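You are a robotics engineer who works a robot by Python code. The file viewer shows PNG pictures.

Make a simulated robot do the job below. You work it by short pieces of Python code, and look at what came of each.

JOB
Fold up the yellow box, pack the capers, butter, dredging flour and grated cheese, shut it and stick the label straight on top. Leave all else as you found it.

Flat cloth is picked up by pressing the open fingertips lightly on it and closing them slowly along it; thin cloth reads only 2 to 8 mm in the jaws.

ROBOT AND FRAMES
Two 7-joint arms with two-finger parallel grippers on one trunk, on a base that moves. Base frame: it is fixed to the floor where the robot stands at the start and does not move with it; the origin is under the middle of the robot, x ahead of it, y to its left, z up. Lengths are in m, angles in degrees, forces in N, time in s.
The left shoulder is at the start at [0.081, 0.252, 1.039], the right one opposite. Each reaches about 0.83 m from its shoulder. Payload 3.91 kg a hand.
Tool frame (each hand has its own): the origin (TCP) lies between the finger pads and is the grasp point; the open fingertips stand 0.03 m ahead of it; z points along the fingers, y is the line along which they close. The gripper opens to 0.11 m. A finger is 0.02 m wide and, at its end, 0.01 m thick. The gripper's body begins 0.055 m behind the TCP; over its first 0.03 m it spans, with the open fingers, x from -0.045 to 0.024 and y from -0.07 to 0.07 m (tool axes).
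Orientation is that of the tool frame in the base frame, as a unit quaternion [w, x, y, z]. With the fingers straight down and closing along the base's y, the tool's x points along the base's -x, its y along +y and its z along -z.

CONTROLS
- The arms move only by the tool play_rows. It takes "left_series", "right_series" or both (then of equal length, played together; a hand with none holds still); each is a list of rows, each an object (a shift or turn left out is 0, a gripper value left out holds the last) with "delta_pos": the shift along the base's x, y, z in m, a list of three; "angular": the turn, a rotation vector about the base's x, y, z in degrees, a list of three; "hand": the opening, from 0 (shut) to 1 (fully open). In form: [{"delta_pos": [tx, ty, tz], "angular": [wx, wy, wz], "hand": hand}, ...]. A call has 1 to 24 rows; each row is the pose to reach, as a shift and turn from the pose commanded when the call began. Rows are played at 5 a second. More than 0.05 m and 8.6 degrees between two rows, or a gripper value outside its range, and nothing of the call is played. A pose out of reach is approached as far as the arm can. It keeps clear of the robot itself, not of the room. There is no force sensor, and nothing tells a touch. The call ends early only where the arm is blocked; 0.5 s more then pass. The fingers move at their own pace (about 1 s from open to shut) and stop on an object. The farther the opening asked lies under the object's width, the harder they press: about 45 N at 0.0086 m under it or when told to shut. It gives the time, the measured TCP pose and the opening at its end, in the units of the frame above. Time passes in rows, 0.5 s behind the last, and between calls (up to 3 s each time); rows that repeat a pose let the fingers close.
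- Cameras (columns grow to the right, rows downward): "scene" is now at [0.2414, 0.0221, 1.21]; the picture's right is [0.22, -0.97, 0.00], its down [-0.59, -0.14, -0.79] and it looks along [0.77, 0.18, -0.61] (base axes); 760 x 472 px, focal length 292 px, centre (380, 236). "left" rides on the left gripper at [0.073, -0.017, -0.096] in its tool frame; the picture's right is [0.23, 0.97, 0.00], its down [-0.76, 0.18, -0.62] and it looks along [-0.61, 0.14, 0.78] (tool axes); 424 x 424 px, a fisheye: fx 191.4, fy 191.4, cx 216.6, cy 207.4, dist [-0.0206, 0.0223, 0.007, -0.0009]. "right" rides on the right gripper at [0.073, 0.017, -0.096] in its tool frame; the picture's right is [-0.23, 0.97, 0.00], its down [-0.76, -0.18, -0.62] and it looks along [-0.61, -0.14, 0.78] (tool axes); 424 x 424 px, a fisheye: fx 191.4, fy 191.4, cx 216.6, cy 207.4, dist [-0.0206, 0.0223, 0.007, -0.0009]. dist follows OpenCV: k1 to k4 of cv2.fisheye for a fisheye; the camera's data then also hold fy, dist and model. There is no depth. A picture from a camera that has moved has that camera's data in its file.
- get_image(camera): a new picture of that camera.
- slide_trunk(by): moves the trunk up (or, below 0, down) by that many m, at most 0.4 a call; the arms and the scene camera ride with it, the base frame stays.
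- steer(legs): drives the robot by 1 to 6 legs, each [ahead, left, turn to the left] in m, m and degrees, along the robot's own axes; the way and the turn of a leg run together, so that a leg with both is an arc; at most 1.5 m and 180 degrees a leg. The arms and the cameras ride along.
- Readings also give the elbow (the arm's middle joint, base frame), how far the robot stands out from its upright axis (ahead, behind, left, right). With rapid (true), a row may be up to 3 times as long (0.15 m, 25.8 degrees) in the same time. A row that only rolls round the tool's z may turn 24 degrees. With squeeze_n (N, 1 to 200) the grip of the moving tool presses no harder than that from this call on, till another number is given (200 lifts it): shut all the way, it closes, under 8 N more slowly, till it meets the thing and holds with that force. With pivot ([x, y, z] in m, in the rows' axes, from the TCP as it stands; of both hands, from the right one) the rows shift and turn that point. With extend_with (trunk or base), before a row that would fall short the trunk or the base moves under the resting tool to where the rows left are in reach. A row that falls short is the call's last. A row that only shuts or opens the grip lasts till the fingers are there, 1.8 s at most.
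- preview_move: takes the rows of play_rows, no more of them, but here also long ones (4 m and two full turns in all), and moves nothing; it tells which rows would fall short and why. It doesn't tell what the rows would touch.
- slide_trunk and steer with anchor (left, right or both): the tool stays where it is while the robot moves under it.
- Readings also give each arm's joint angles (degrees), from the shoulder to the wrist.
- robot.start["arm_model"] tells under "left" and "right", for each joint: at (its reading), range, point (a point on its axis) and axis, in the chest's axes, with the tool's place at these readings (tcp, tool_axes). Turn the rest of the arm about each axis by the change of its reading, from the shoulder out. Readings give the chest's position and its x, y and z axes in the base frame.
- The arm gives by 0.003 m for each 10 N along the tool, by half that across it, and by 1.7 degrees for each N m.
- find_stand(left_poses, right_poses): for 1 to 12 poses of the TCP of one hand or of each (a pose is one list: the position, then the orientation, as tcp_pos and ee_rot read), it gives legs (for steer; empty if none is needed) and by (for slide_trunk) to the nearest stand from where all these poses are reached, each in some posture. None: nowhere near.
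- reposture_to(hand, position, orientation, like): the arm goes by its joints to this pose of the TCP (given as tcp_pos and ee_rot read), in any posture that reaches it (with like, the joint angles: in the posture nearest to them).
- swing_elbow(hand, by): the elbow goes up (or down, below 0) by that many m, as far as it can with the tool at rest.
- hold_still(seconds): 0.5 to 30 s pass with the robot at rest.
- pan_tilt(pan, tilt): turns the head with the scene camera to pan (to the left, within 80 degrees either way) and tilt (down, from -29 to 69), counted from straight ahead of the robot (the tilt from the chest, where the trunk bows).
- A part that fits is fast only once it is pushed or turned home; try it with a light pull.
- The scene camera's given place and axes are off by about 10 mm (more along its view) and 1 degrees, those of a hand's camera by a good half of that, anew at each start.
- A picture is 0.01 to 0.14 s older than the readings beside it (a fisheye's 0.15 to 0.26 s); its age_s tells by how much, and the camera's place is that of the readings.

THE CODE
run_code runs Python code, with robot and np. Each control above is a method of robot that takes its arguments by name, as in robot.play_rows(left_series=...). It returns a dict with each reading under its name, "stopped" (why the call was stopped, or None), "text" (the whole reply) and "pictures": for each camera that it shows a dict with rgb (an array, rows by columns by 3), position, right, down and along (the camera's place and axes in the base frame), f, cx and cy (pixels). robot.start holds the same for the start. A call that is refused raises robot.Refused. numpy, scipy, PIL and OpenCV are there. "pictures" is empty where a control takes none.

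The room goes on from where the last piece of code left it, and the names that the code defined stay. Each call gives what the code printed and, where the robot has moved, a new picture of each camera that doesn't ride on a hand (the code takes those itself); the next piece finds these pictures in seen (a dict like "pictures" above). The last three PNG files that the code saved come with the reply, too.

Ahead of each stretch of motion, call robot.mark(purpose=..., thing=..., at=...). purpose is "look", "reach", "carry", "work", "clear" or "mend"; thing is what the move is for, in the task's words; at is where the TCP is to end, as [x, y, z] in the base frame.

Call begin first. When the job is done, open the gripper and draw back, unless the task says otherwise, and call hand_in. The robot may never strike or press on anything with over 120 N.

Request:
begin()

```text
The code runs in /workdir/runs/start0.
t: 0.0
left_tcp_pos: [0.4042, 0.1528, 0.9889]
left_ee_rot: [0.0, 0.0, 1.0, 0.0]
left_finger_gap: 0.11
left_joint angles: [121.1, 35.8, -60.1, 121.3, 103.9, -115.2, 88.1]
left_elbow: [0.3658, 0.4285, 1.0402]
right_tcp_pos: [0.3269, -0.1626, 1.0245]
right_ee_rot: [0.0, 0.0, 1.0, 0.0]
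right_finger_gap: 0.11
right_joint angles: [126.7, 37.3, -54.3, 132.1, 119.0, -115.1, 102.1]
right_elbow: [0.3581, -0.4337, 1.071]
trunk travel left (down, up): [-0.3, 0.214]
robot x, y, heading: [0.0003, 0.0021, -0.3]
stands out: [0.457, 0.316, 0.501, 0.511]
chest position: [0.0651, -0.0001, 1.0492]
chest axes: [[0.8328, 0.0, -0.5536], [0.0, 1.0, 0.0], [0.5536, 0.0, 0.8328]]
head pan, tilt: [12.9, 37.4]
at 0 s; pictures: scene
```

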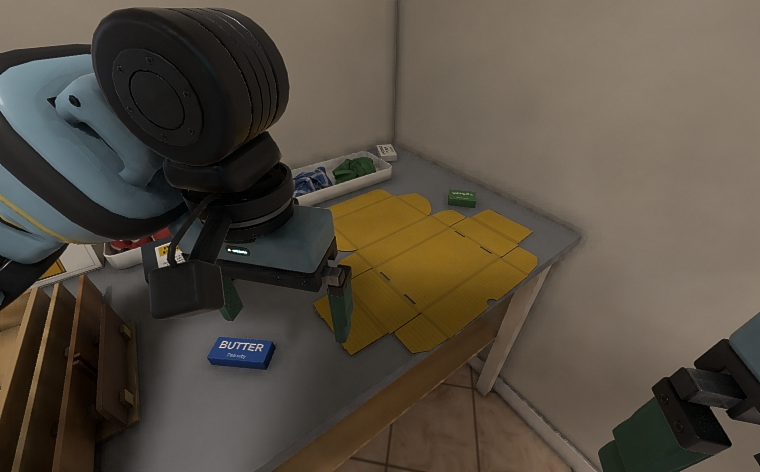

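```python
import json, os
from PIL import Image
print({k:v for k,v in robot.start.items() if k not in ('pictures','text')})
print(robot.start['text'])
for k,p in robot.start['pictures'].items():
    print(k,{a:b for a,b in p.items() if a!='rgb'})
r=robot.get_image(camera='left'); 
print(r['text'])
pl=r['pictures']['left']; Image.fromarray(pl['rgb']).resize((848,848),Image.LANCZOS).save('l.png')
print({a:b for a,b in pl.items() if a!='rgb'})
r=robot.get_image(camera='right'); pr=r['pictures']['right']; Image.fromarray(pr['rgb']).resize((848,848),Image.LANCZOS).save('r.png')
Image.fromarray(robot.start['pictures']['scene']['rgb']).resize((1520,944),Image.LANCZOS).save('s.png')
print([m for m in dir(robot) if not m.startswith('_')])
```

```text
{'stopped': None, 't': 0.0, 'left_tcp_pos': [0.4042, 0.1528, 0.9889], 'left_ee_rot': [0.0, 0.0, 1.0, 0.0], 'left_finger_gap': 0.11, 'left_joint angles': [121.1, 35.8, -60.1, 121.3, 103.9, -115.2, 88.1], 'left_elbow': [0.3658, 0.4285, 1.0402], 'right_tcp_pos': [0.3269, -0.1626, 1.0245], 'right_ee_rot': [0.0, 0.0, 1.0, 0.0], 'right_finger_gap': 0.11, 'right_joint angles': [126.7, 37.3, -54.3, 132.1, 119.0, -115.1, 102.1], 'right_elbow': [0.3581, -0.4337, 1.071], 'trunk travel left (down, up)': [-0.3, 0.214], 'robot x, y, heading': [0.0003, 0.0021, -0.3], 'stands out': [0.457, 0.316, 0.501, 0.511], 'chest position': [0.0651, -0.0001, 1.0492], 'chest axes': [[0.8328, 0.0, -0.5536], [0.0, 1.0, 0.0], [0.5536, 0.0, 0.8328]], 'head pan, tilt': [12.9, 37.4], 'arm_model': {'left': {'at': [121.15, 35.81, -60.09, 121.28, 103.91, -115.17, 88.06], 'range': [[-66.0, 170.0], [-23.0, 147.0], [-147.0, 147.0], [2.0, 144.0], [-164.0, 164.0], [-115.0, 115.0], [-172.0, 172.0]], 'point': [[0.02, 0.182, 0.0], [0.02, 0.252, 0.0], [0.0893, 0.3104, 0.0419], [0.2563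, 0.4256, 0.1603], [0.2562, 0.3408, 0.2182], [0.2123, 0.1518, 0.2958], [0.2428, 0.1518, 0.25]], 'axis': [[0.0, -1.0, 0.0], [-0.5173, 0.0, 0.8558], [-0.694, -0.5851, -0.4195], [0.6981, -0.4044, -0.5909], [0.2098, 0.9046, -0.3711], [-0.8323, -0.0339, -0.5532], [-0.5535, 0.0, 0.8328]], 'slides': [False, False, False, False, False, False, False], 'tcp': [0.3175, 0.1518, 0.1375], 'tool_axes': [[-0.8328, 0.0, -0.5535], [0.0, 1.0, 0.0], [0.5535, 0.0, -0.8328]]}, 'right': {'at': [126.66, 37.34, -54.25, 132.06, 119.05, -115.1, 102.11], 'range': [[-66.0, 170.0], [-23.0, 147.0], [-147.0, 147.0], [2.0, 144.0], [-164.0, 164.0], [-115.0, 115.0], [-172.0, 172.0]], 'point': [[0.02, -0.182, 0.0], [0.02, -0.252, 0.0], [0.0837, -0.3126, 0.0474], [0.2336, -0.4345, 0.1808], [0.2101, -0.348, 0.2311], [0.128, -0.1631, 0.283], [0.1585, -0.1631, 0.2372]], 'axis': [[0.0, -1.0, 0.0], [0.597, 0.0, -0.8022], [0.6378, -0.6066, 0.4746], [-0.7688, -0.4645, 0.4395], [-0.393, 0.8854, 0.2482], [0.8143, 0.2097, 0.5413], [0.5536, 0.0, -0.8328]], 'slides': [False, False, False, False, False, False, False], 'tcp': [0.2332, -0.1631, 0.1248], 'tool_axes': [[-0.8328, 0.0001, -0.5536], [0.0001, 1.0, 0.0001], [0.5536, 0.0, -0.8328]]}}}
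t: 0.0
left_tcp_pos: [0.4042, 0.1528, 0.9889]
left_ee_rot: [0.0, 0.0, 1.0, 0.0]
left_finger_gap: 0.11
left_joint angles: [121.1, 35.8, -60.1, 121.3, 103.9, -115.2, 88.1]
left_elbow: [0.3658, 0.4285, 1.0402]
right_tcp_pos: [0.3269, -0.1626, 1.0245]
right_ee_rot: [0.0, 0.0, 1.0, 0.0]
right_finger_gap: 0.11
right_joint angles: [126.7, 37.3, -54.3, 132.1, 119.0, -115.1, 102.1]
right_elbow: [0.3581, -0.4337, 1.071]
trunk travel left (down, up): [-0.3, 0.214]
robot x, y, heading: [0.0003, 0.0021, -0.3]
stands out: [0.457, 0.316, 0.501, 0.511]
chest position: [0.0651, -0.0001, 1.0492]
chest axes: [[0.8328, 0.0, -0.5536], [0.0, 1.0, 0.0], [0.5536, 0.0, 0.8328]]
head pan, tilt: [12.9, 37.4]
scene {'position': array([0.2414, 0.0221, 1.21  ]), 'right': array([ 0.2238, -0.9746,  0.    ]), 'down': array([-0.5914, -0.1358, -0.7949]), 'along': array([ 0.7747,  0.1779, -0.6068]), 'f': 291.8, 'cx': 380.0, 'cy': 236.0, 'age_s': 0.042}
right {'position': array([ 0.255 , -0.1464,  1.1209]), 'right': array([ 2.266e-01,  9.740e-01, -2.000e-04]), 'down': array([ 0.7619, -0.1772,  0.623 ]), 'along': array([ 0.6068, -0.1413, -0.7823]), 'f': 191.4, 'cx': 216.6, 'cy': 207.4, 'fy': 191.4, 'dist': array([-0.0206,  0.0223,  0.007 , -0.0009]), 'model': 'fisheye', 'age_s': 0.172}
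left {'position': array([0.33  , 0.1336, 1.0829]), 'right': array([-2.261e-01,  9.741e-01, -4.000e-04]), 'down': array([0.762 , 0.1772, 0.6228]), 'along': array([ 0.6068,  0.1405, -0.7824]), 'f': 191.4, 'cx': 216.6, 'cy': 207.4, 'fy': 191.4, 'dist': array([-0.0206,  0.0223,  0.007 , -0.0009]), 'model': 'fisheye', 'age_s': 0.207}
taken
{'position': array([0.33  , 0.1336, 1.0829]), 'right': array([-2.261e-01,  9.741e-01, -4.000e-04]), 'down': array([0.762 , 0.1772, 0.6228]), 'along': array([ 0.6068,  0.1405, -0.7824]), 'f': 191.4, 'cx': 216.6, 'cy': 207.4, 'fy': 191.4, 'dist': array([-0.0206,  0.0223,  0.007 , -0.0009]), 'model': 'fisheye', 'age_s': 0.207}
['Refused', 'start']
at 0 s; pictures: l.png, r.png, s.png
```

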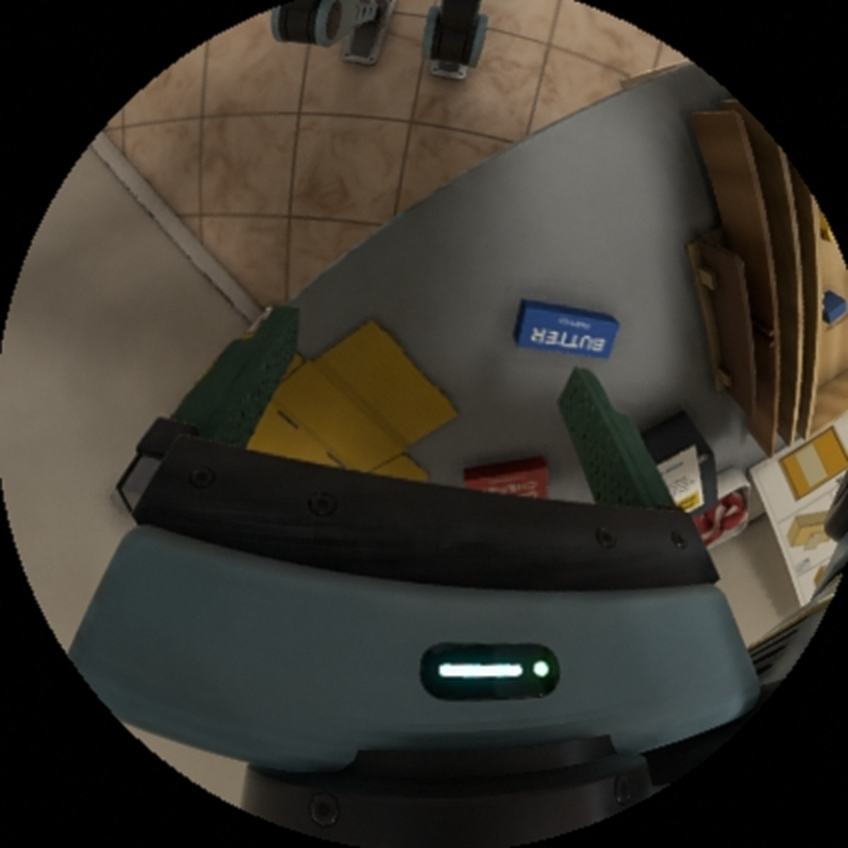

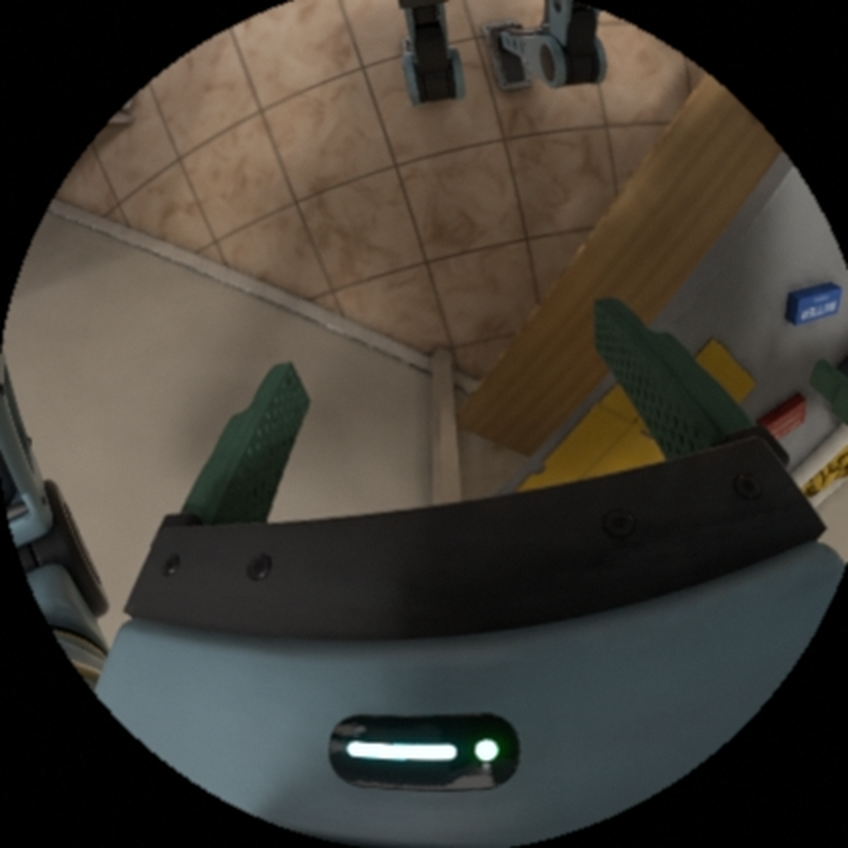

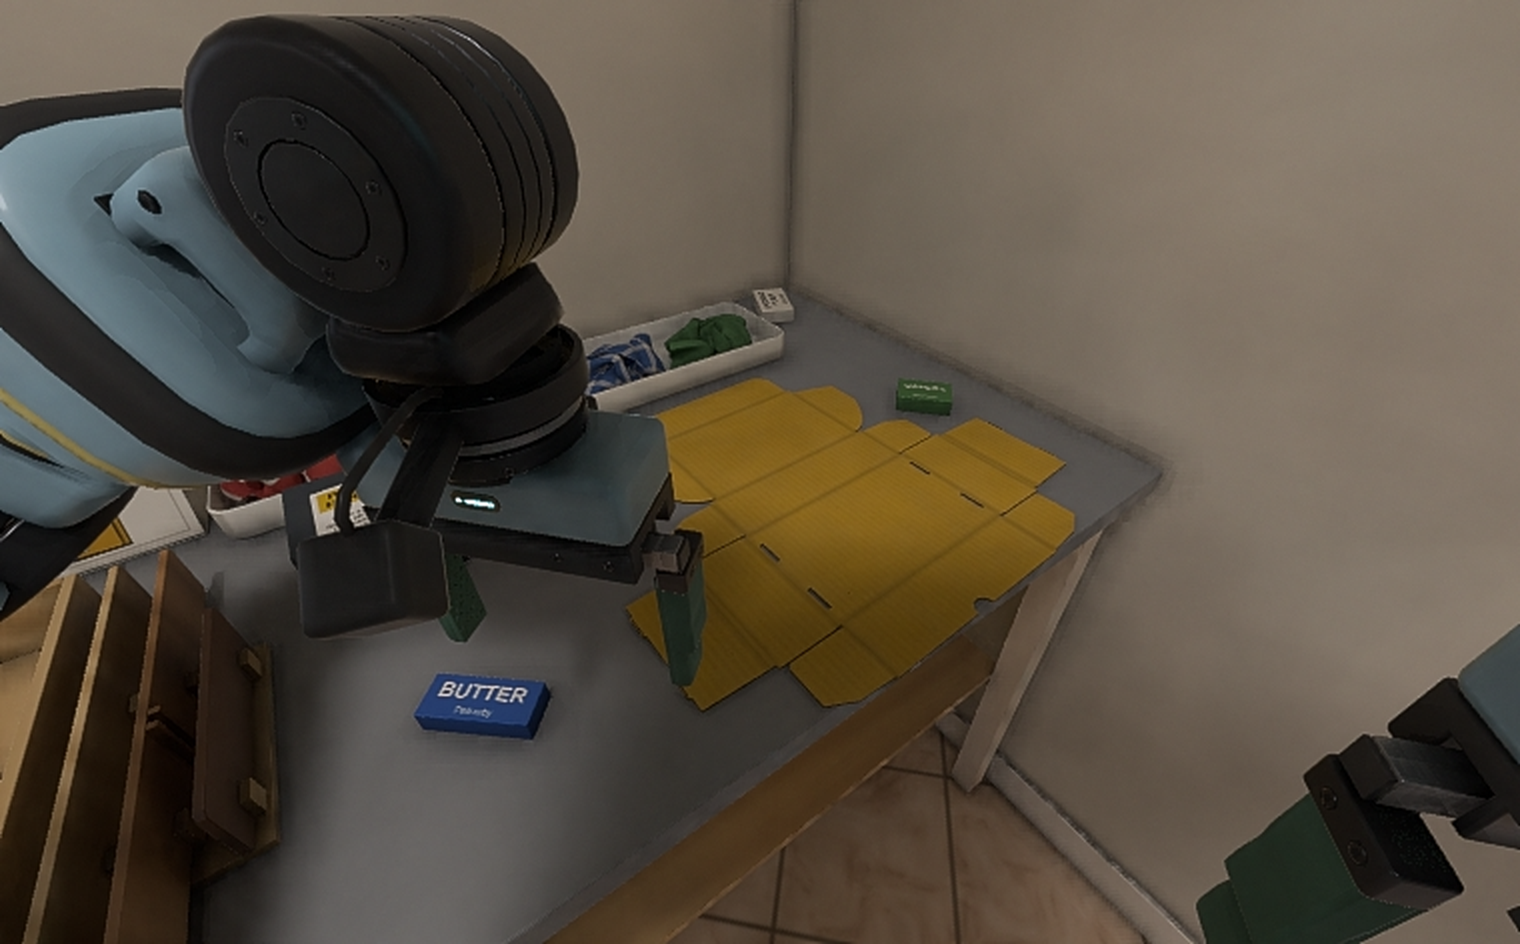

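```python
import cv2
from scipy.spatial.transform import Rotation as Rot
np.set_printoptions(precision=4,suppress=True,linewidth=160)
def ray(p,u,v):
    if p.get('model')=='fisheye':
        x=(u-p['cx'])/p['f']; y=(v-p['cy'])/p['fy']
        td=np.hypot(x,y); th=td; k=p['dist']
        for _ in range(20):
            g=th*(1+k[0]*th**2+k[1]*th**4+k[2]*th**6+k[3]*th**8)-td
            dg=1+3*k[0]*th**2+5*k[1]*th**4+7*k[2]*th**6+9*k[3]*th**8
            th-=g/dg
        s=np.sin(th)/max(td,1e-9)
        d=np.array([x*s,y*s,np.cos(th)])
    else:
        d=np.array([(u-p['cx'])/p['f'],(v-p['cy'])/p['f'],1.0])
    w=d[0]*np.array(p['right'])+d[1]*np.array(p['down'])+d[2]*np.array(p['along'])
    return np.array(p['position'],float),w/np.linalg.norm(w)
def proj(p,X):
    X=np.atleast_2d(np.array(X,float))-np.array(p['position'])
    c=np.stack([X@np.array(p['right']),X@np.array(p['down']),X@np.array(p['along'])],1)
    if p.get('model')=='fisheye':
        r=np.hypot(c[:,0],c[:,1]); th=np.arctan2(r,c[:,2]); k=p['dist']
        td=th*(1+k[0]*th**2+k[1]*th**4+k[2]*th**6+k[3]*th**8)
        uv=np.stack([p['cx']+p['f']*td*c[:,0]/np.maximum(r,1e-9),p['cy']+p['fy']*td*c[:,1]/np.maximum(r,1e-9)],1)
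    else:
        uv=np.stack([p['cx']+p['f']*c[:,0]/c[:,2],p['cy']+p['f']*c[:,1]/c[:,2]],1)
        uv[c[:,2]<=0]=-1e4
    return uv
def onz(p,u,v,z):
    o,d=ray(p,u,v); return o+d*(z-o[2])/d[2]
def tri(obs):
    A=np.zeros((3,3)); b=np.zeros(3)
    R=[ray(*o) for o in obs]
    for o,d in R:
        M=np.eye(3)-np.outer(d,d); A+=M; b+=M@o
    X=np.linalg.solve(A,b)
    return X,[float(np.linalg.norm(np.cross(X-o,d))) for o,d in R]
def crop(p,box,s=4,name='c.png',grid=20,gain=1.0):
    x0,y0,x1,y1=box
    im=np.clip(p['rgb'][y0:y1,x0:x1].astype(float)*gain,0,255).astype(np.uint8)
    im=cv2.resize(im,None,fx=s,fy=s,interpolation=cv2.INTER_CUBIC)
    if grid:
        for x in range((x0//grid+1)*grid,x1,grid):
            X=int((x-x0+0.5)*s); cv2.line(im,(X,0),(X,8),(255,255,255),1); cv2.putText(im,str(x),(X-12,20),0,0.4,(255,255,255),1)
        for y in range((y0//grid+1)*grid,y1,grid):
            Y=int((y-y0+0.5)*s); cv2.line(im,(0,Y),(8,Y),(255,255,255),1); cv2.putText(im,str(y),(10,Y+4),0,0.4,(255,255,255),1)
    if name: Image.fromarray(im).save(name)
    return im
ps0=robot.start['pictures']['scene']; pl0=pl; pr0=pr
print('blank corner',tri([(ps0,351,355),(pl0,373/2,320/2),(pr0,715/2,339/2)]))
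print('blank corner2',tri([(ps0,313,304),(pl0,458/2,412/2),(pr0,755/2,383/2)]))
print('butter top corner',tri([(ps0,218,337),(pl0,612/2,358/2)]))
for z in (0.72,0.75,0.78):
    print(z,[onz(ps0,u,v,z)[:2] for u,v in [(581,236),(255,471),(396,146),(351,355),(532,232),(380,189),(415,353),(537,260)]])
```

```text
blank corner (array([0.4581, 0.1154, 0.8156]), [0.0003733608185924468, 0.0007352089543212104, 0.0007757578111892987])
blank corner2 (array([0.5335, 0.2046, 0.8136]), [0.002426619461563894, 0.002598646661695579, 0.0016813128197195294])
butter top corner (array([0.4339, 0.3091, 0.831 ]), [0.001925431637398778, 0.001925431637398737])
0.72 [array([ 0.9915, -0.3764]), array([0.321 , 0.2131]), array([1.5549, 0.2475]), array([0.5105, 0.1376]), array([ 0.9809, -0.2475]), array([1.1318, 0.2266]), array([0.5402, 0.0256]), array([ 0.8585, -0.2386])]
0.75 [array([ 0.9455, -0.352 ]), array([0.3161, 0.2014]), array([1.4745, 0.2337]), array([0.494 , 0.1305]), array([ 0.9357, -0.231 ]), array([1.0773, 0.214 ]), array([0.5219, 0.0254]), array([ 0.8207, -0.2226])]
0.78 [array([ 0.8996, -0.3276]), array([0.3112, 0.1897]), array([1.3941, 0.2199]), array([0.4776, 0.1234]), array([ 0.8904, -0.2145]), array([1.0227, 0.2015]), array([0.5036, 0.0251]), array([ 0.7829, -0.2067])]
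at 0 s; pictures: none, as the robot has not moved
```

```python
def ortho(p,z,org,ex,ey,xr,yr,res=0.001,name=None,grid=0.05,gain=1.3):
    # picture: up = +ex (a), left = +ey (b)
    a=np.arange(xr[1],xr[0],-res); b=np.arange(yr[1],yr[0],-res)
    A,B=np.meshgrid(a,b,indexing='ij')
    P=np.array([org[0],org[1],0])+A[...,None]*np.array([ex[0],ex[1],0])+B[...,None]*np.array([ey[0],ey[1],0]); P[...,2]=z
    uv=proj(p,P.reshape(-1,3)).reshape(A.shape+(2,)).astype(np.float32)
    im=cv2.remap(p['rgb'],uv[...,0],uv[...,1],cv2.INTER_CUBIC)
    im=np.clip(im*gain,0,255).astype(np.uint8)
    if grid:
        ov=im.copy()
        for x in np.arange(np.ceil(xr[0]/grid)*grid,xr[1],grid):
            Y=int(round((xr[1]-x)/res)); cv2.line(ov,(0,Y),(im.shape[1],Y),(0,255,255),1); cv2.putText(im,'%.2f'%x,(2,Y-2),0,0.4,(255,255,255),1);cv2.putText(ov,'%.2f'%x,(2,Y-2),0,0.4,(255,255,255),1)
        for y in np.arange(np.ceil(yr[0]/grid)*grid,yr[1],grid):
            X=int(round((yr[1]-y)/res)); cv2.line(ov,(X,0),(X,im.shape[0]),(0,255,255),1); cv2.putText(im,'%.2f'%y,(X+2,12),0,0.4,(255,255,255),1);cv2.putText(ov,'%.2f'%y,(X+2,12),0,0.4,(255,255,255),1)
        im=cv2.addWeighted(im,0.8,ov,0.2,0)
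    if name: Image.fromarray(im).save(name)
    return im
z=0.815
pts=[onz(ps0,u,v,z)[:2] for u,v in [(581,236),(255,471),(396,146)]]
print(pts, np.degrees(np.arctan2(*(pts[0]-pts[1])[::-1])), np.degrees(np.arctan2(*(pts[2]-pts[0])[::-1])))
ortho(ps0,z,(0,0),(1,0),(0,1),(0.1,1.4),(-0.5,0.9),res=0.0013,name='o.png',grid=0.1)
ortho(pl0,z,(0,0),(1,0),(0,1),(0.0,1.0),(-0.3,0.9),res=0.0013,name='o2.png',grid=0.1)
```

```text
[array([ 0.846 , -0.2991]), array([0.3056, 0.1761]), array([1.3002, 0.2038])] -41.31986312855695 47.91368215818074
at 0 s; pictures: o.png, o2.png
```

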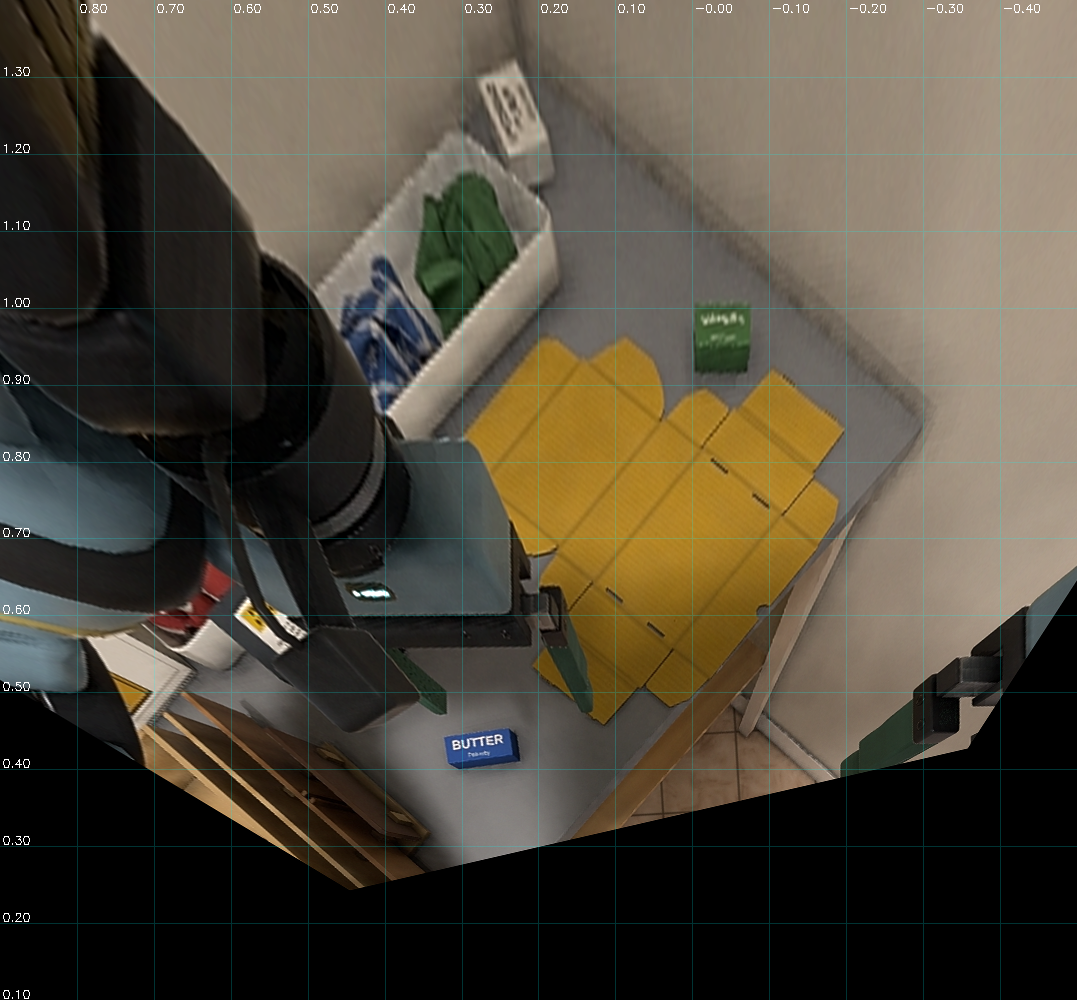

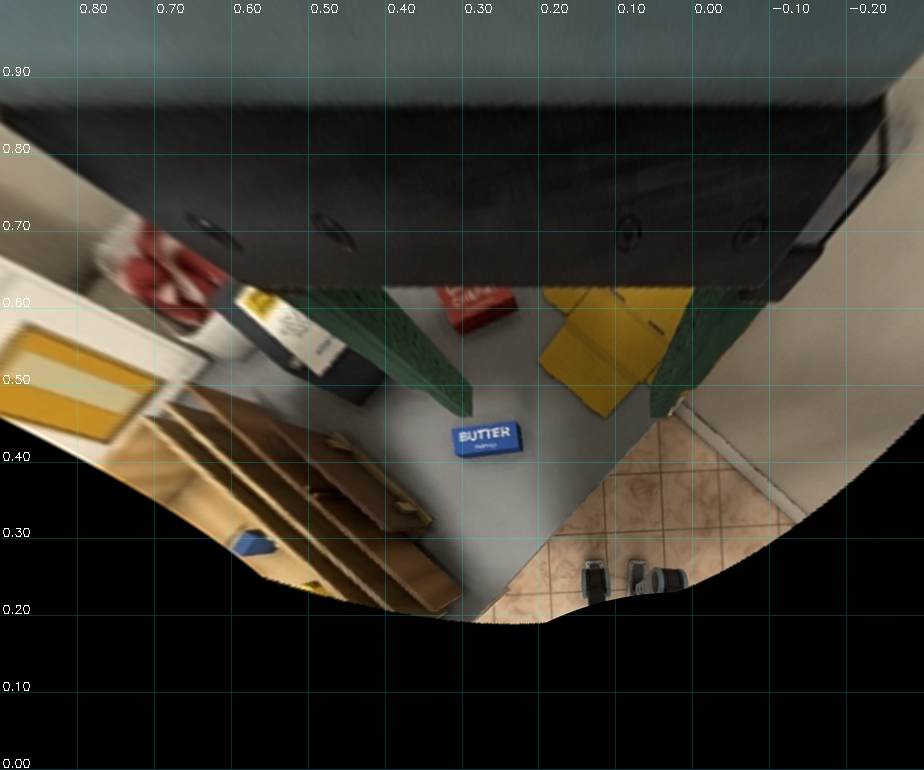

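```python
robot.mark(purpose="look",thing="table and the things to pack",at=[0.4042,0.1528,0.9889])
r=robot.pan_tilt(pan=62,tilt=35)
print(r['text'])
ps1=r['pictures'].get('scene') or robot.get_image(camera='scene')['pictures']['scene']
Image.fromarray(ps1['rgb']).resize((1520,944),Image.LANCZOS).save('s.png')
crop(ps0,(360,130,540,260),s=7,name='c.png',gain=1.4)
```

```text
t: 1.6
left_tcp_pos: [0.4042, 0.1528, 0.9889]
left_ee_rot: [0.0, 0.0, 1.0, 0.0]
left_finger_gap: 0.11
left_joint angles: [121.1, 35.8, -60.1, 121.3, 103.9, -115.2, 88.1]
left_elbow: [0.3658, 0.4285, 1.0402]
right_tcp_pos: [0.3269, -0.1626, 1.0245]
right_ee_rot: [0.0, 0.0, 1.0, 0.0]
right_finger_gap: 0.11
right_joint angles: [126.7, 37.3, -54.2, 132.1, 119.0, -115.1, 102.1]
right_elbow: [0.3581, -0.4337, 1.071]
trunk travel left (down, up): [-0.3, 0.214]
robot x, y, heading: [0.0003, 0.0021, -0.3]
stands out: [0.457, 0.316, 0.501, 0.511]
chest position: [0.0651, -0.0001, 1.0492]
chest axes: [[0.8328, 0.0, -0.5536], [0.0, 1.0, 0.0], [0.5536, 0.0, 0.8328]]
head pan, tilt: [61.9, 35.0]
at 2 s; pictures: scene, s.png, c.png
```

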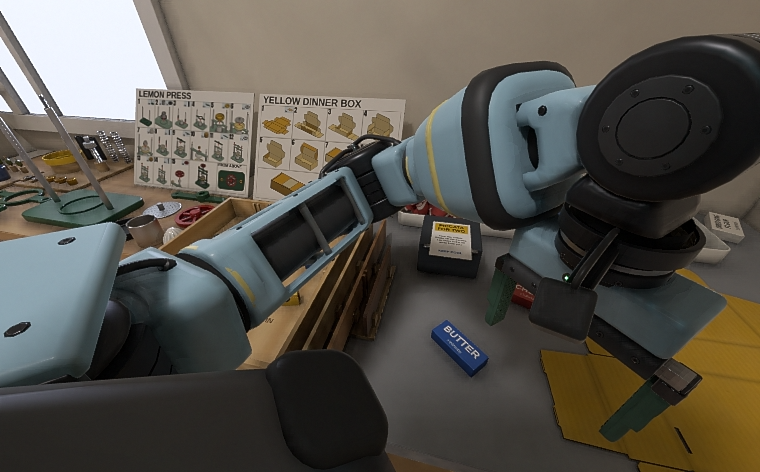

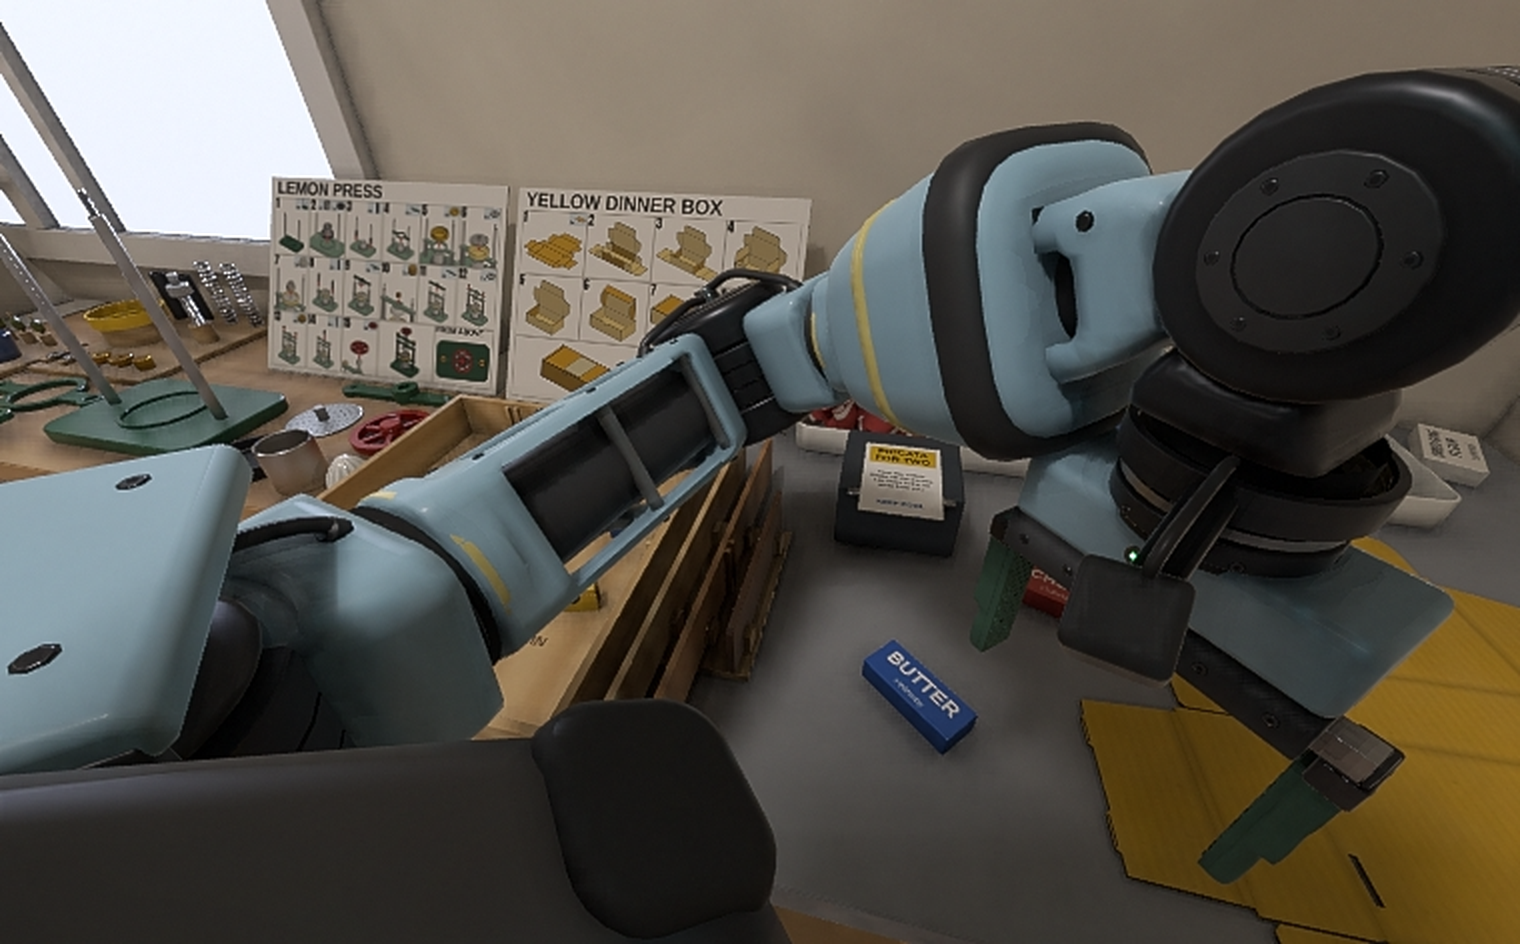

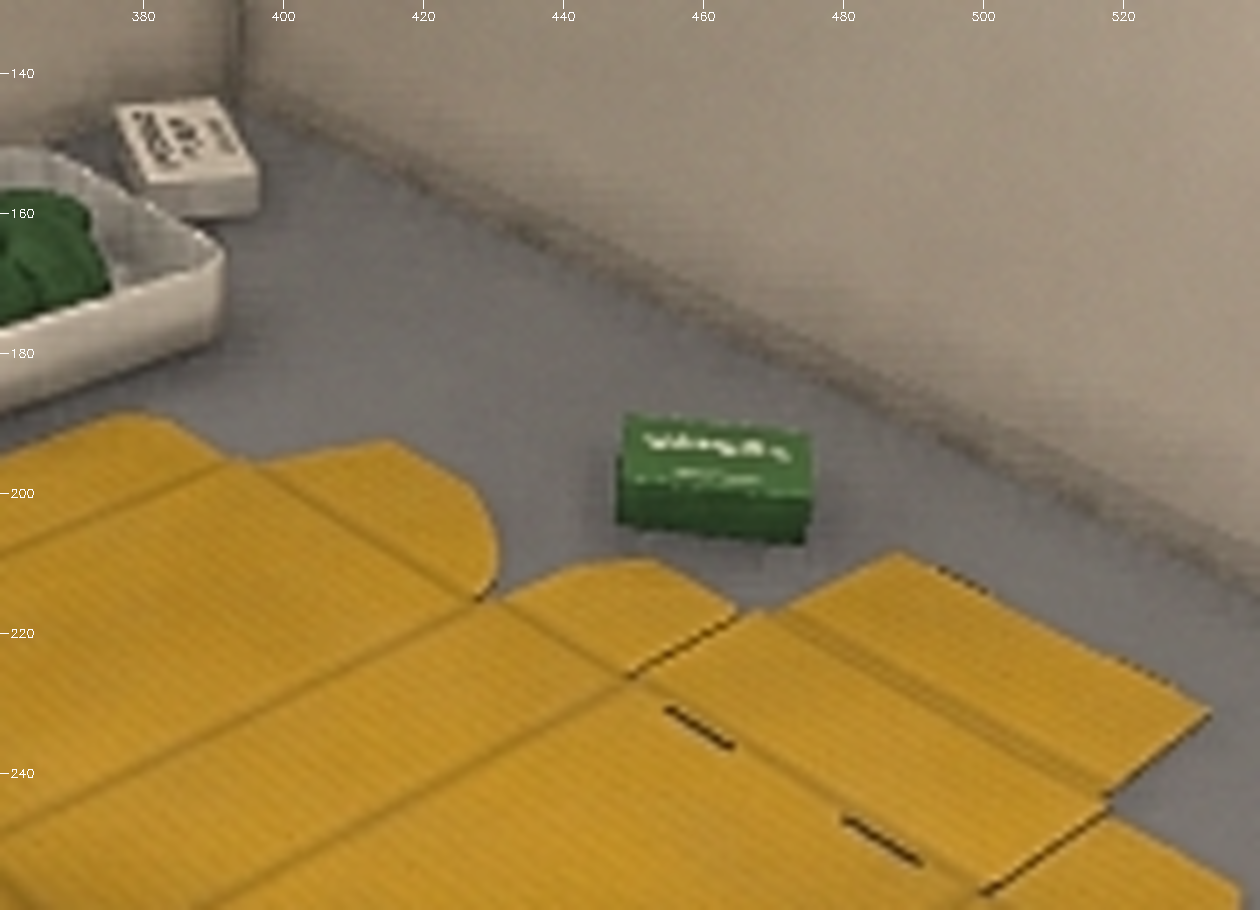

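```python
crop(ps1,(250,88,412,205),s=9,name='c.png',gain=1.3,grid=0)
crop(ps1,(405,200,560,320),s=8,name='c2.png',gain=1.5)
crop(ps1,(670,190,760,280),s=10,name='c3.png',gain=1.5)
```

```text
at 2 s; pictures: c.png, c2.png, c3.png
```

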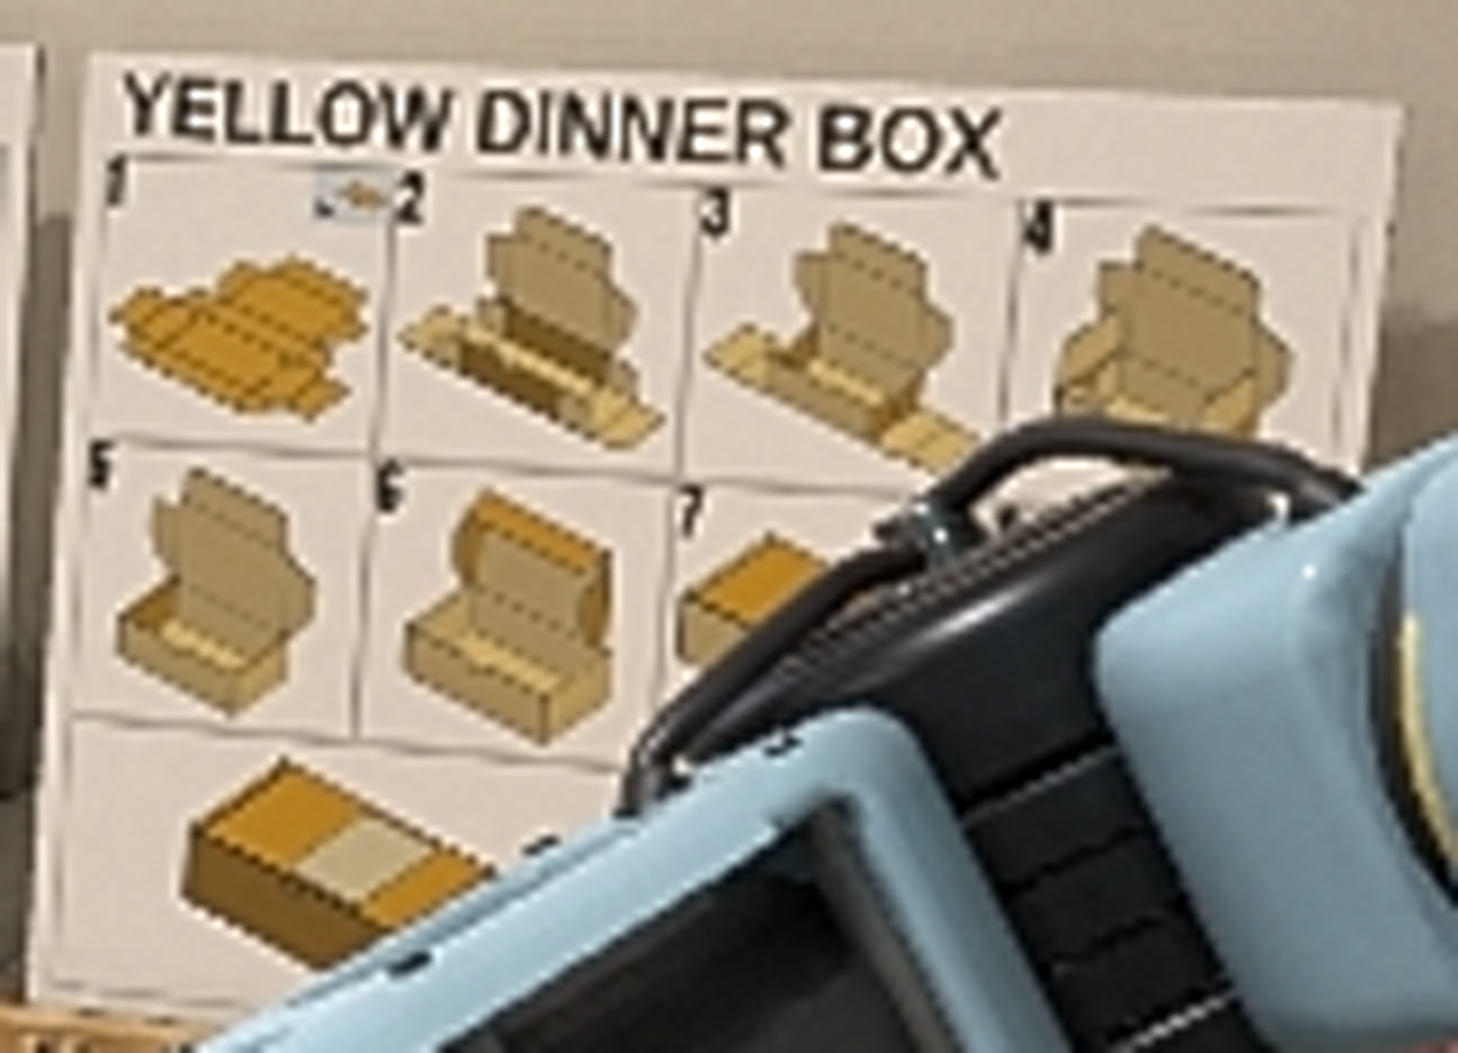

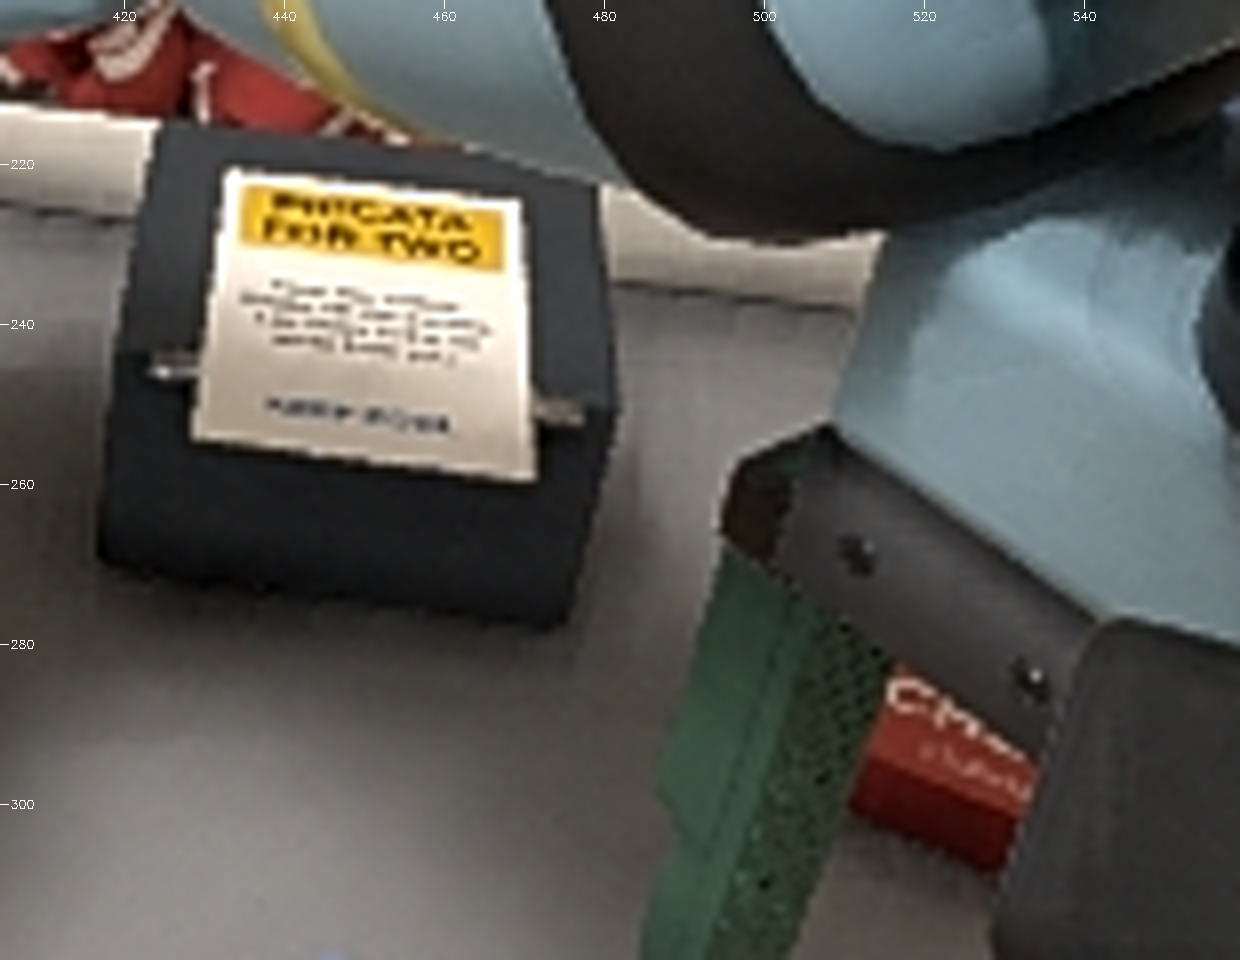

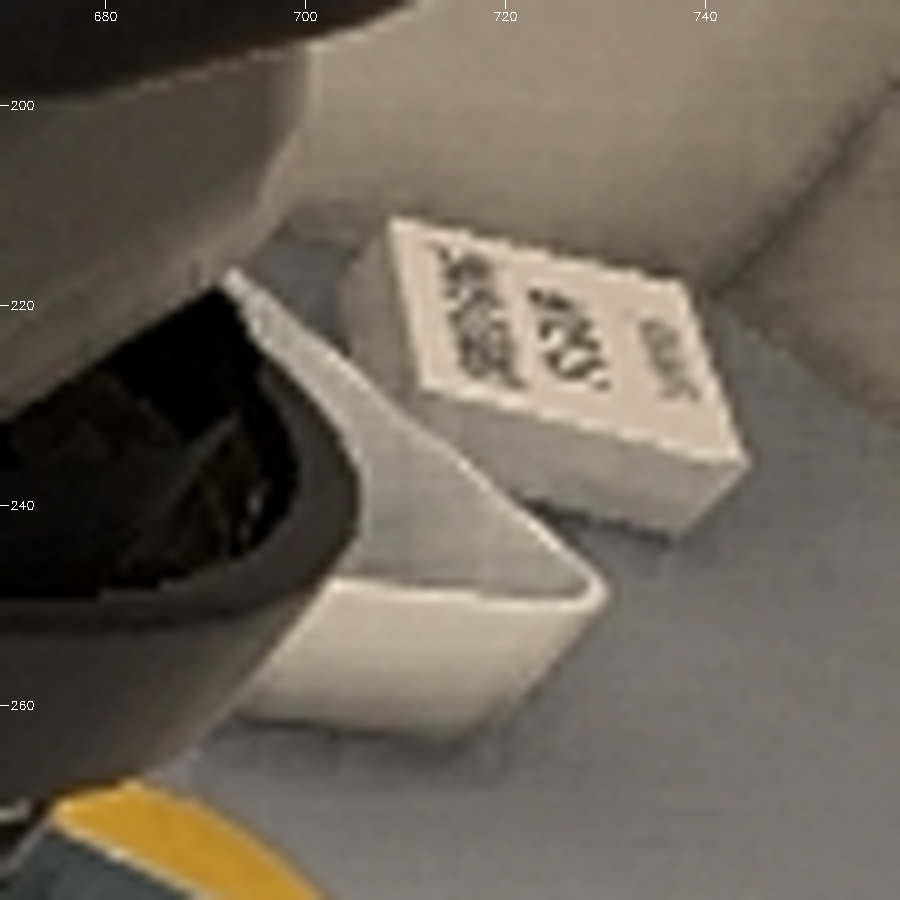

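```python
th=np.radians(48.6); EA=np.array([np.cos(th),np.sin(th)]); EB=np.array([-np.sin(th),np.cos(th)])
ortho(ps0,0.815,(0,0),EA,EB,(0.25,1.1),(-0.9,0.1),res=0.0008,name='o.png',grid=0.05)
ortho(ps1,0.815,(0,0),EA,EB,(0.25,1.1),(-0.7,0.5),res=0.001,name='o2.png',grid=0.05)
ortho(pr0,0.0,(0,0),EA,EB,(-0.8,1.0),(-1.3,0.6),res=0.002,name='o3.png',grid=0.1)
```

```text
at 2 s; pictures: o.png, o2.png, o3.png
```

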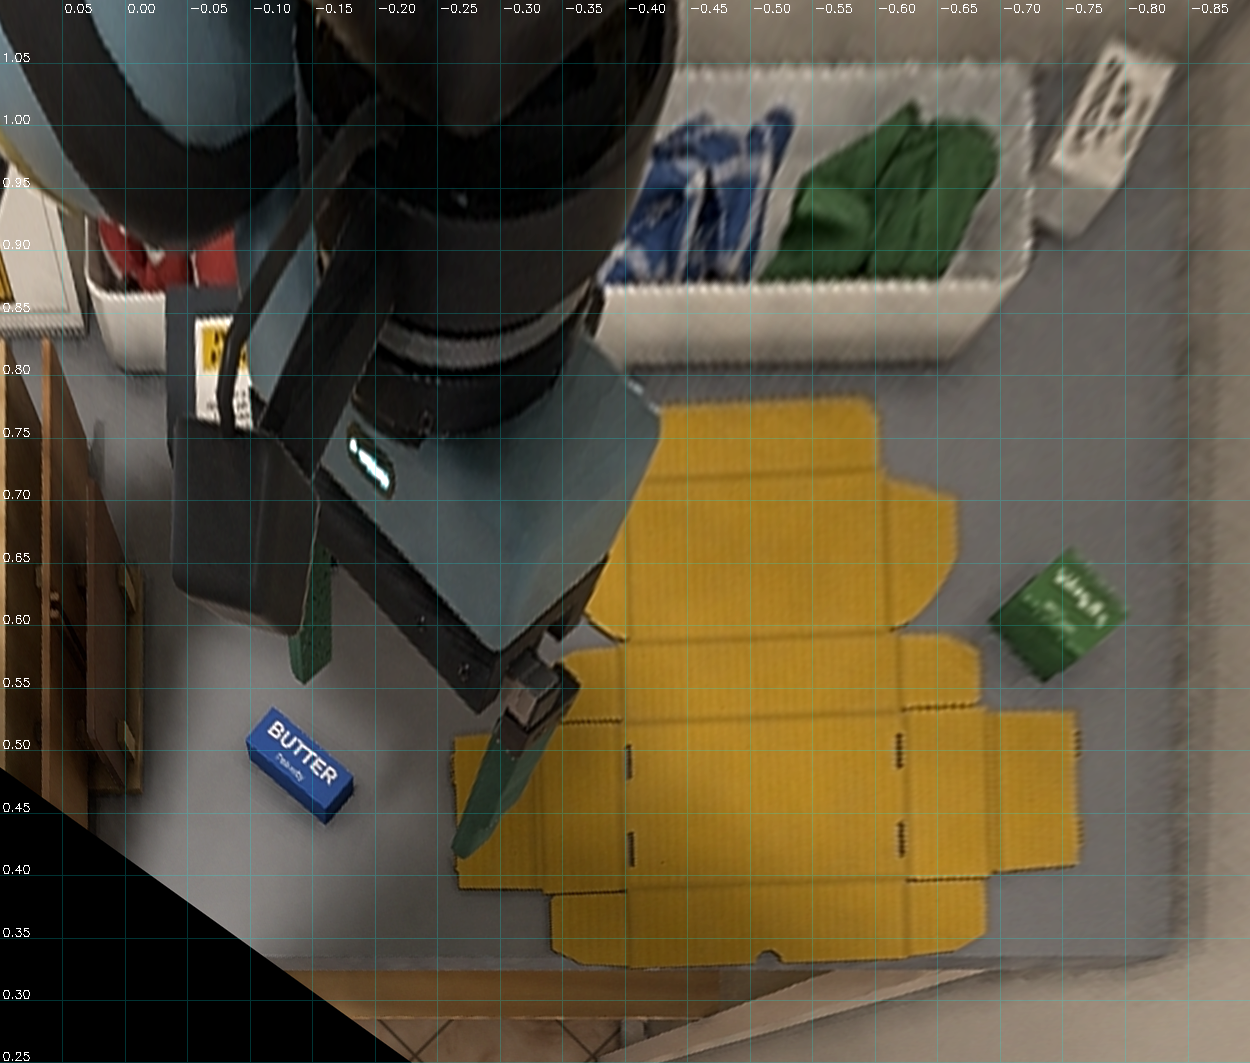

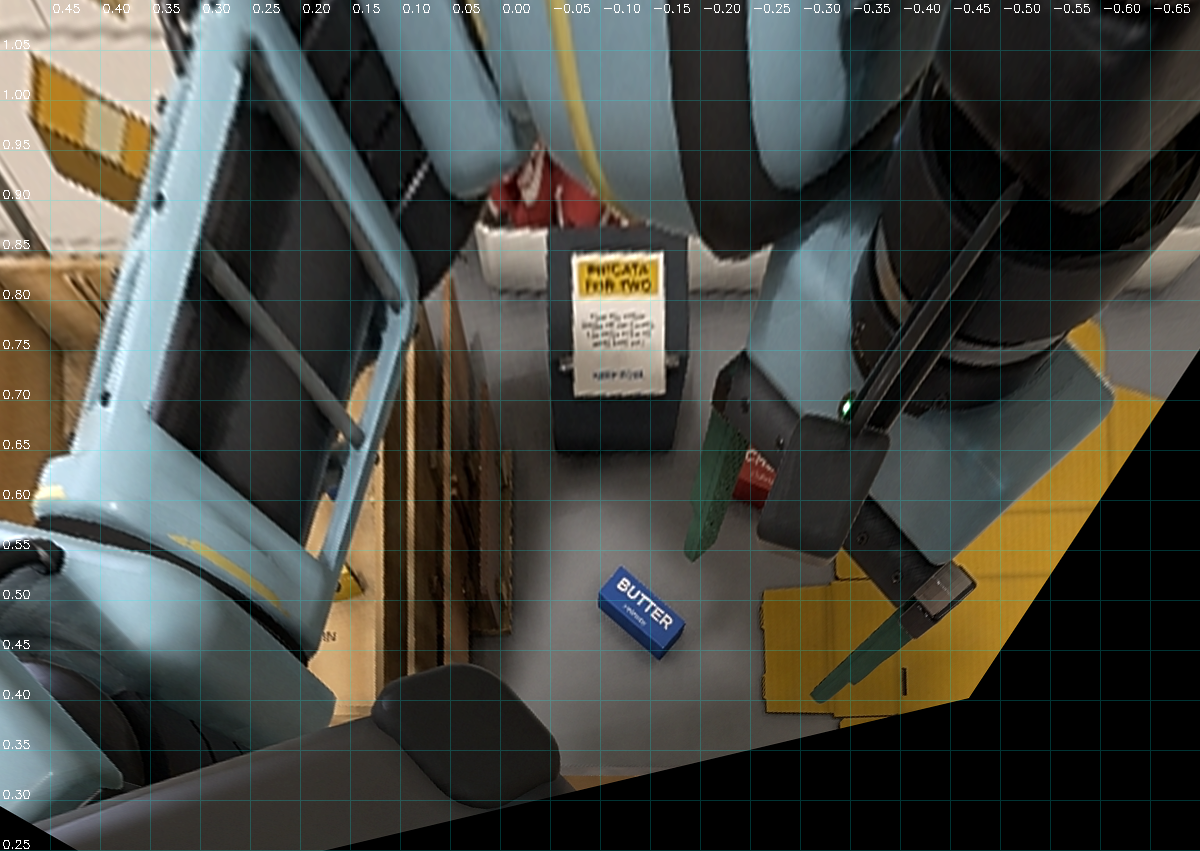

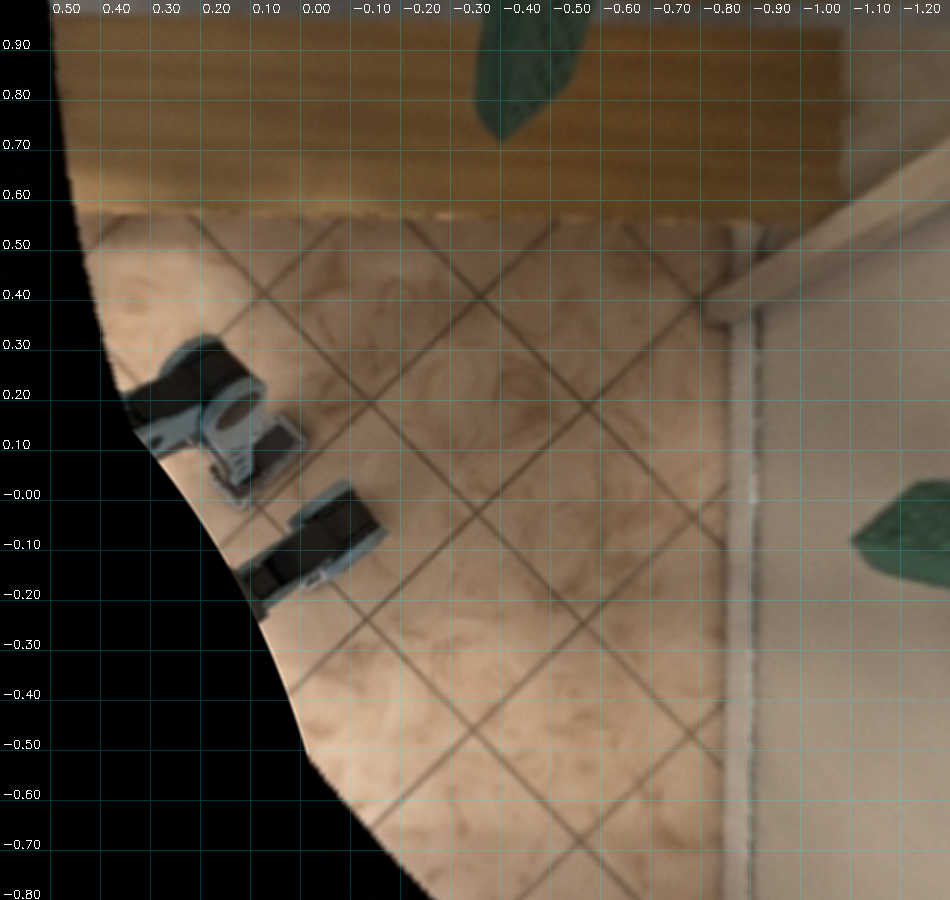

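```python
AM=robot.start['arm_model']
def fk(side,q,full=False):
    m=AM[side]; R=np.eye(3); t=np.zeros(3); pts=[]; axs=[]
    for i in range(7):
        a=np.array(m['axis'][i]); a=a/np.linalg.norm(a); p=np.array(m['point'][i])
        pts.append(R@p+t); axs.append(R@a)
        Ri=Rot.from_rotvec(a*np.radians(q[i]-m['at'][i])).as_matrix()
        t=R@(p-Ri@p)+t; R=R@Ri
    P=R@np.array(m['tcp'])+t; T=R@np.array(m['tool_axes']).T
    return (P,T,np.array(pts),np.array(axs)) if full else (P,T)
for s in ('left','right'):
    P,T,pts,axs=fk(s,[0,0,0,2,0,0,0],True); print(s,P,'\n',T,'\n',pts,'\n',axs)
r=robot.preview_move(right_series=[{"delta_pos":[0.1,0,-0.15]}]); print(r)
r=robot.find_stand(right_poses=[[1.2,0.21,0.85,0,0,1,0]]); print(r)
```

```text
left [ 0.0375  0.2519 -0.8308] 
 [[-0.9993 -0.      0.035 ]
 [-0.      1.     -0.0001]
 [-0.035  -0.0001 -0.9993]] 
 [[ 0.02    0.182   0.    ]
 [ 0.02    0.252   0.    ]
 [ 0.02    0.252  -0.0998]
 [ 0.05    0.2519 -0.3328]
 [ 0.0235  0.2519 -0.432 ]
 [ 0.0309  0.2519 -0.6409]
 [ 0.0328  0.2519 -0.6959]] 
 [[ 0.     -1.      0.    ]
 [ 1.      0.      0.    ]
 [-0.     -0.      1.    ]
 [ 0.     -1.     -0.    ]
 [-0.0349  0.0001  0.9994]
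 [ 0.0001 -1.      0.0001]
 [-0.035   0.0001  0.9994]]
right [ 0.0373 -0.2521 -0.8306] 
 [[-0.9994 -0.      0.0348]
 [-0.0001  1.     -0.    ]
 [-0.0348  0.     -0.9994]] 
 [[ 0.02   -0.182   0.    ]
 [ 0.02   -0.252   0.    ]
 [ 0.02   -0.252  -0.0999]
 [ 0.05   -0.252  -0.3327]
 [ 0.0234 -0.252  -0.432 ]
 [ 0.0308 -0.2521 -0.6408]
 [ 0.0327 -0.2521 -0.6958]] 
 [[ 0.     -1.      0.    ]
 [-1.      0.      0.0001]
 [-0.0001 -0.0001 -1.    ]
 [ 0.     -1.      0.0001]
 [ 0.0349 -0.     -0.9994]
 [ 0.0001 -1.      0.    ]
 [ 0.0348 -0.     -0.9994]]
{'stopped': None, 'text': 'every row is in reach', 'every row is in reach': '', 'pictures': {}}
{'stopped': None, 'text': 'legs: [[0.525, -0.225, 0.0], [0.0, 0.0, 90.0]]\nby: 0.1', 'legs': [[0.525, -0.225, 0.0], [0.0, 0.0, 90.0]], 'by': 0.1, 'pictures': {}}
at 2 s; pictures: scene
```

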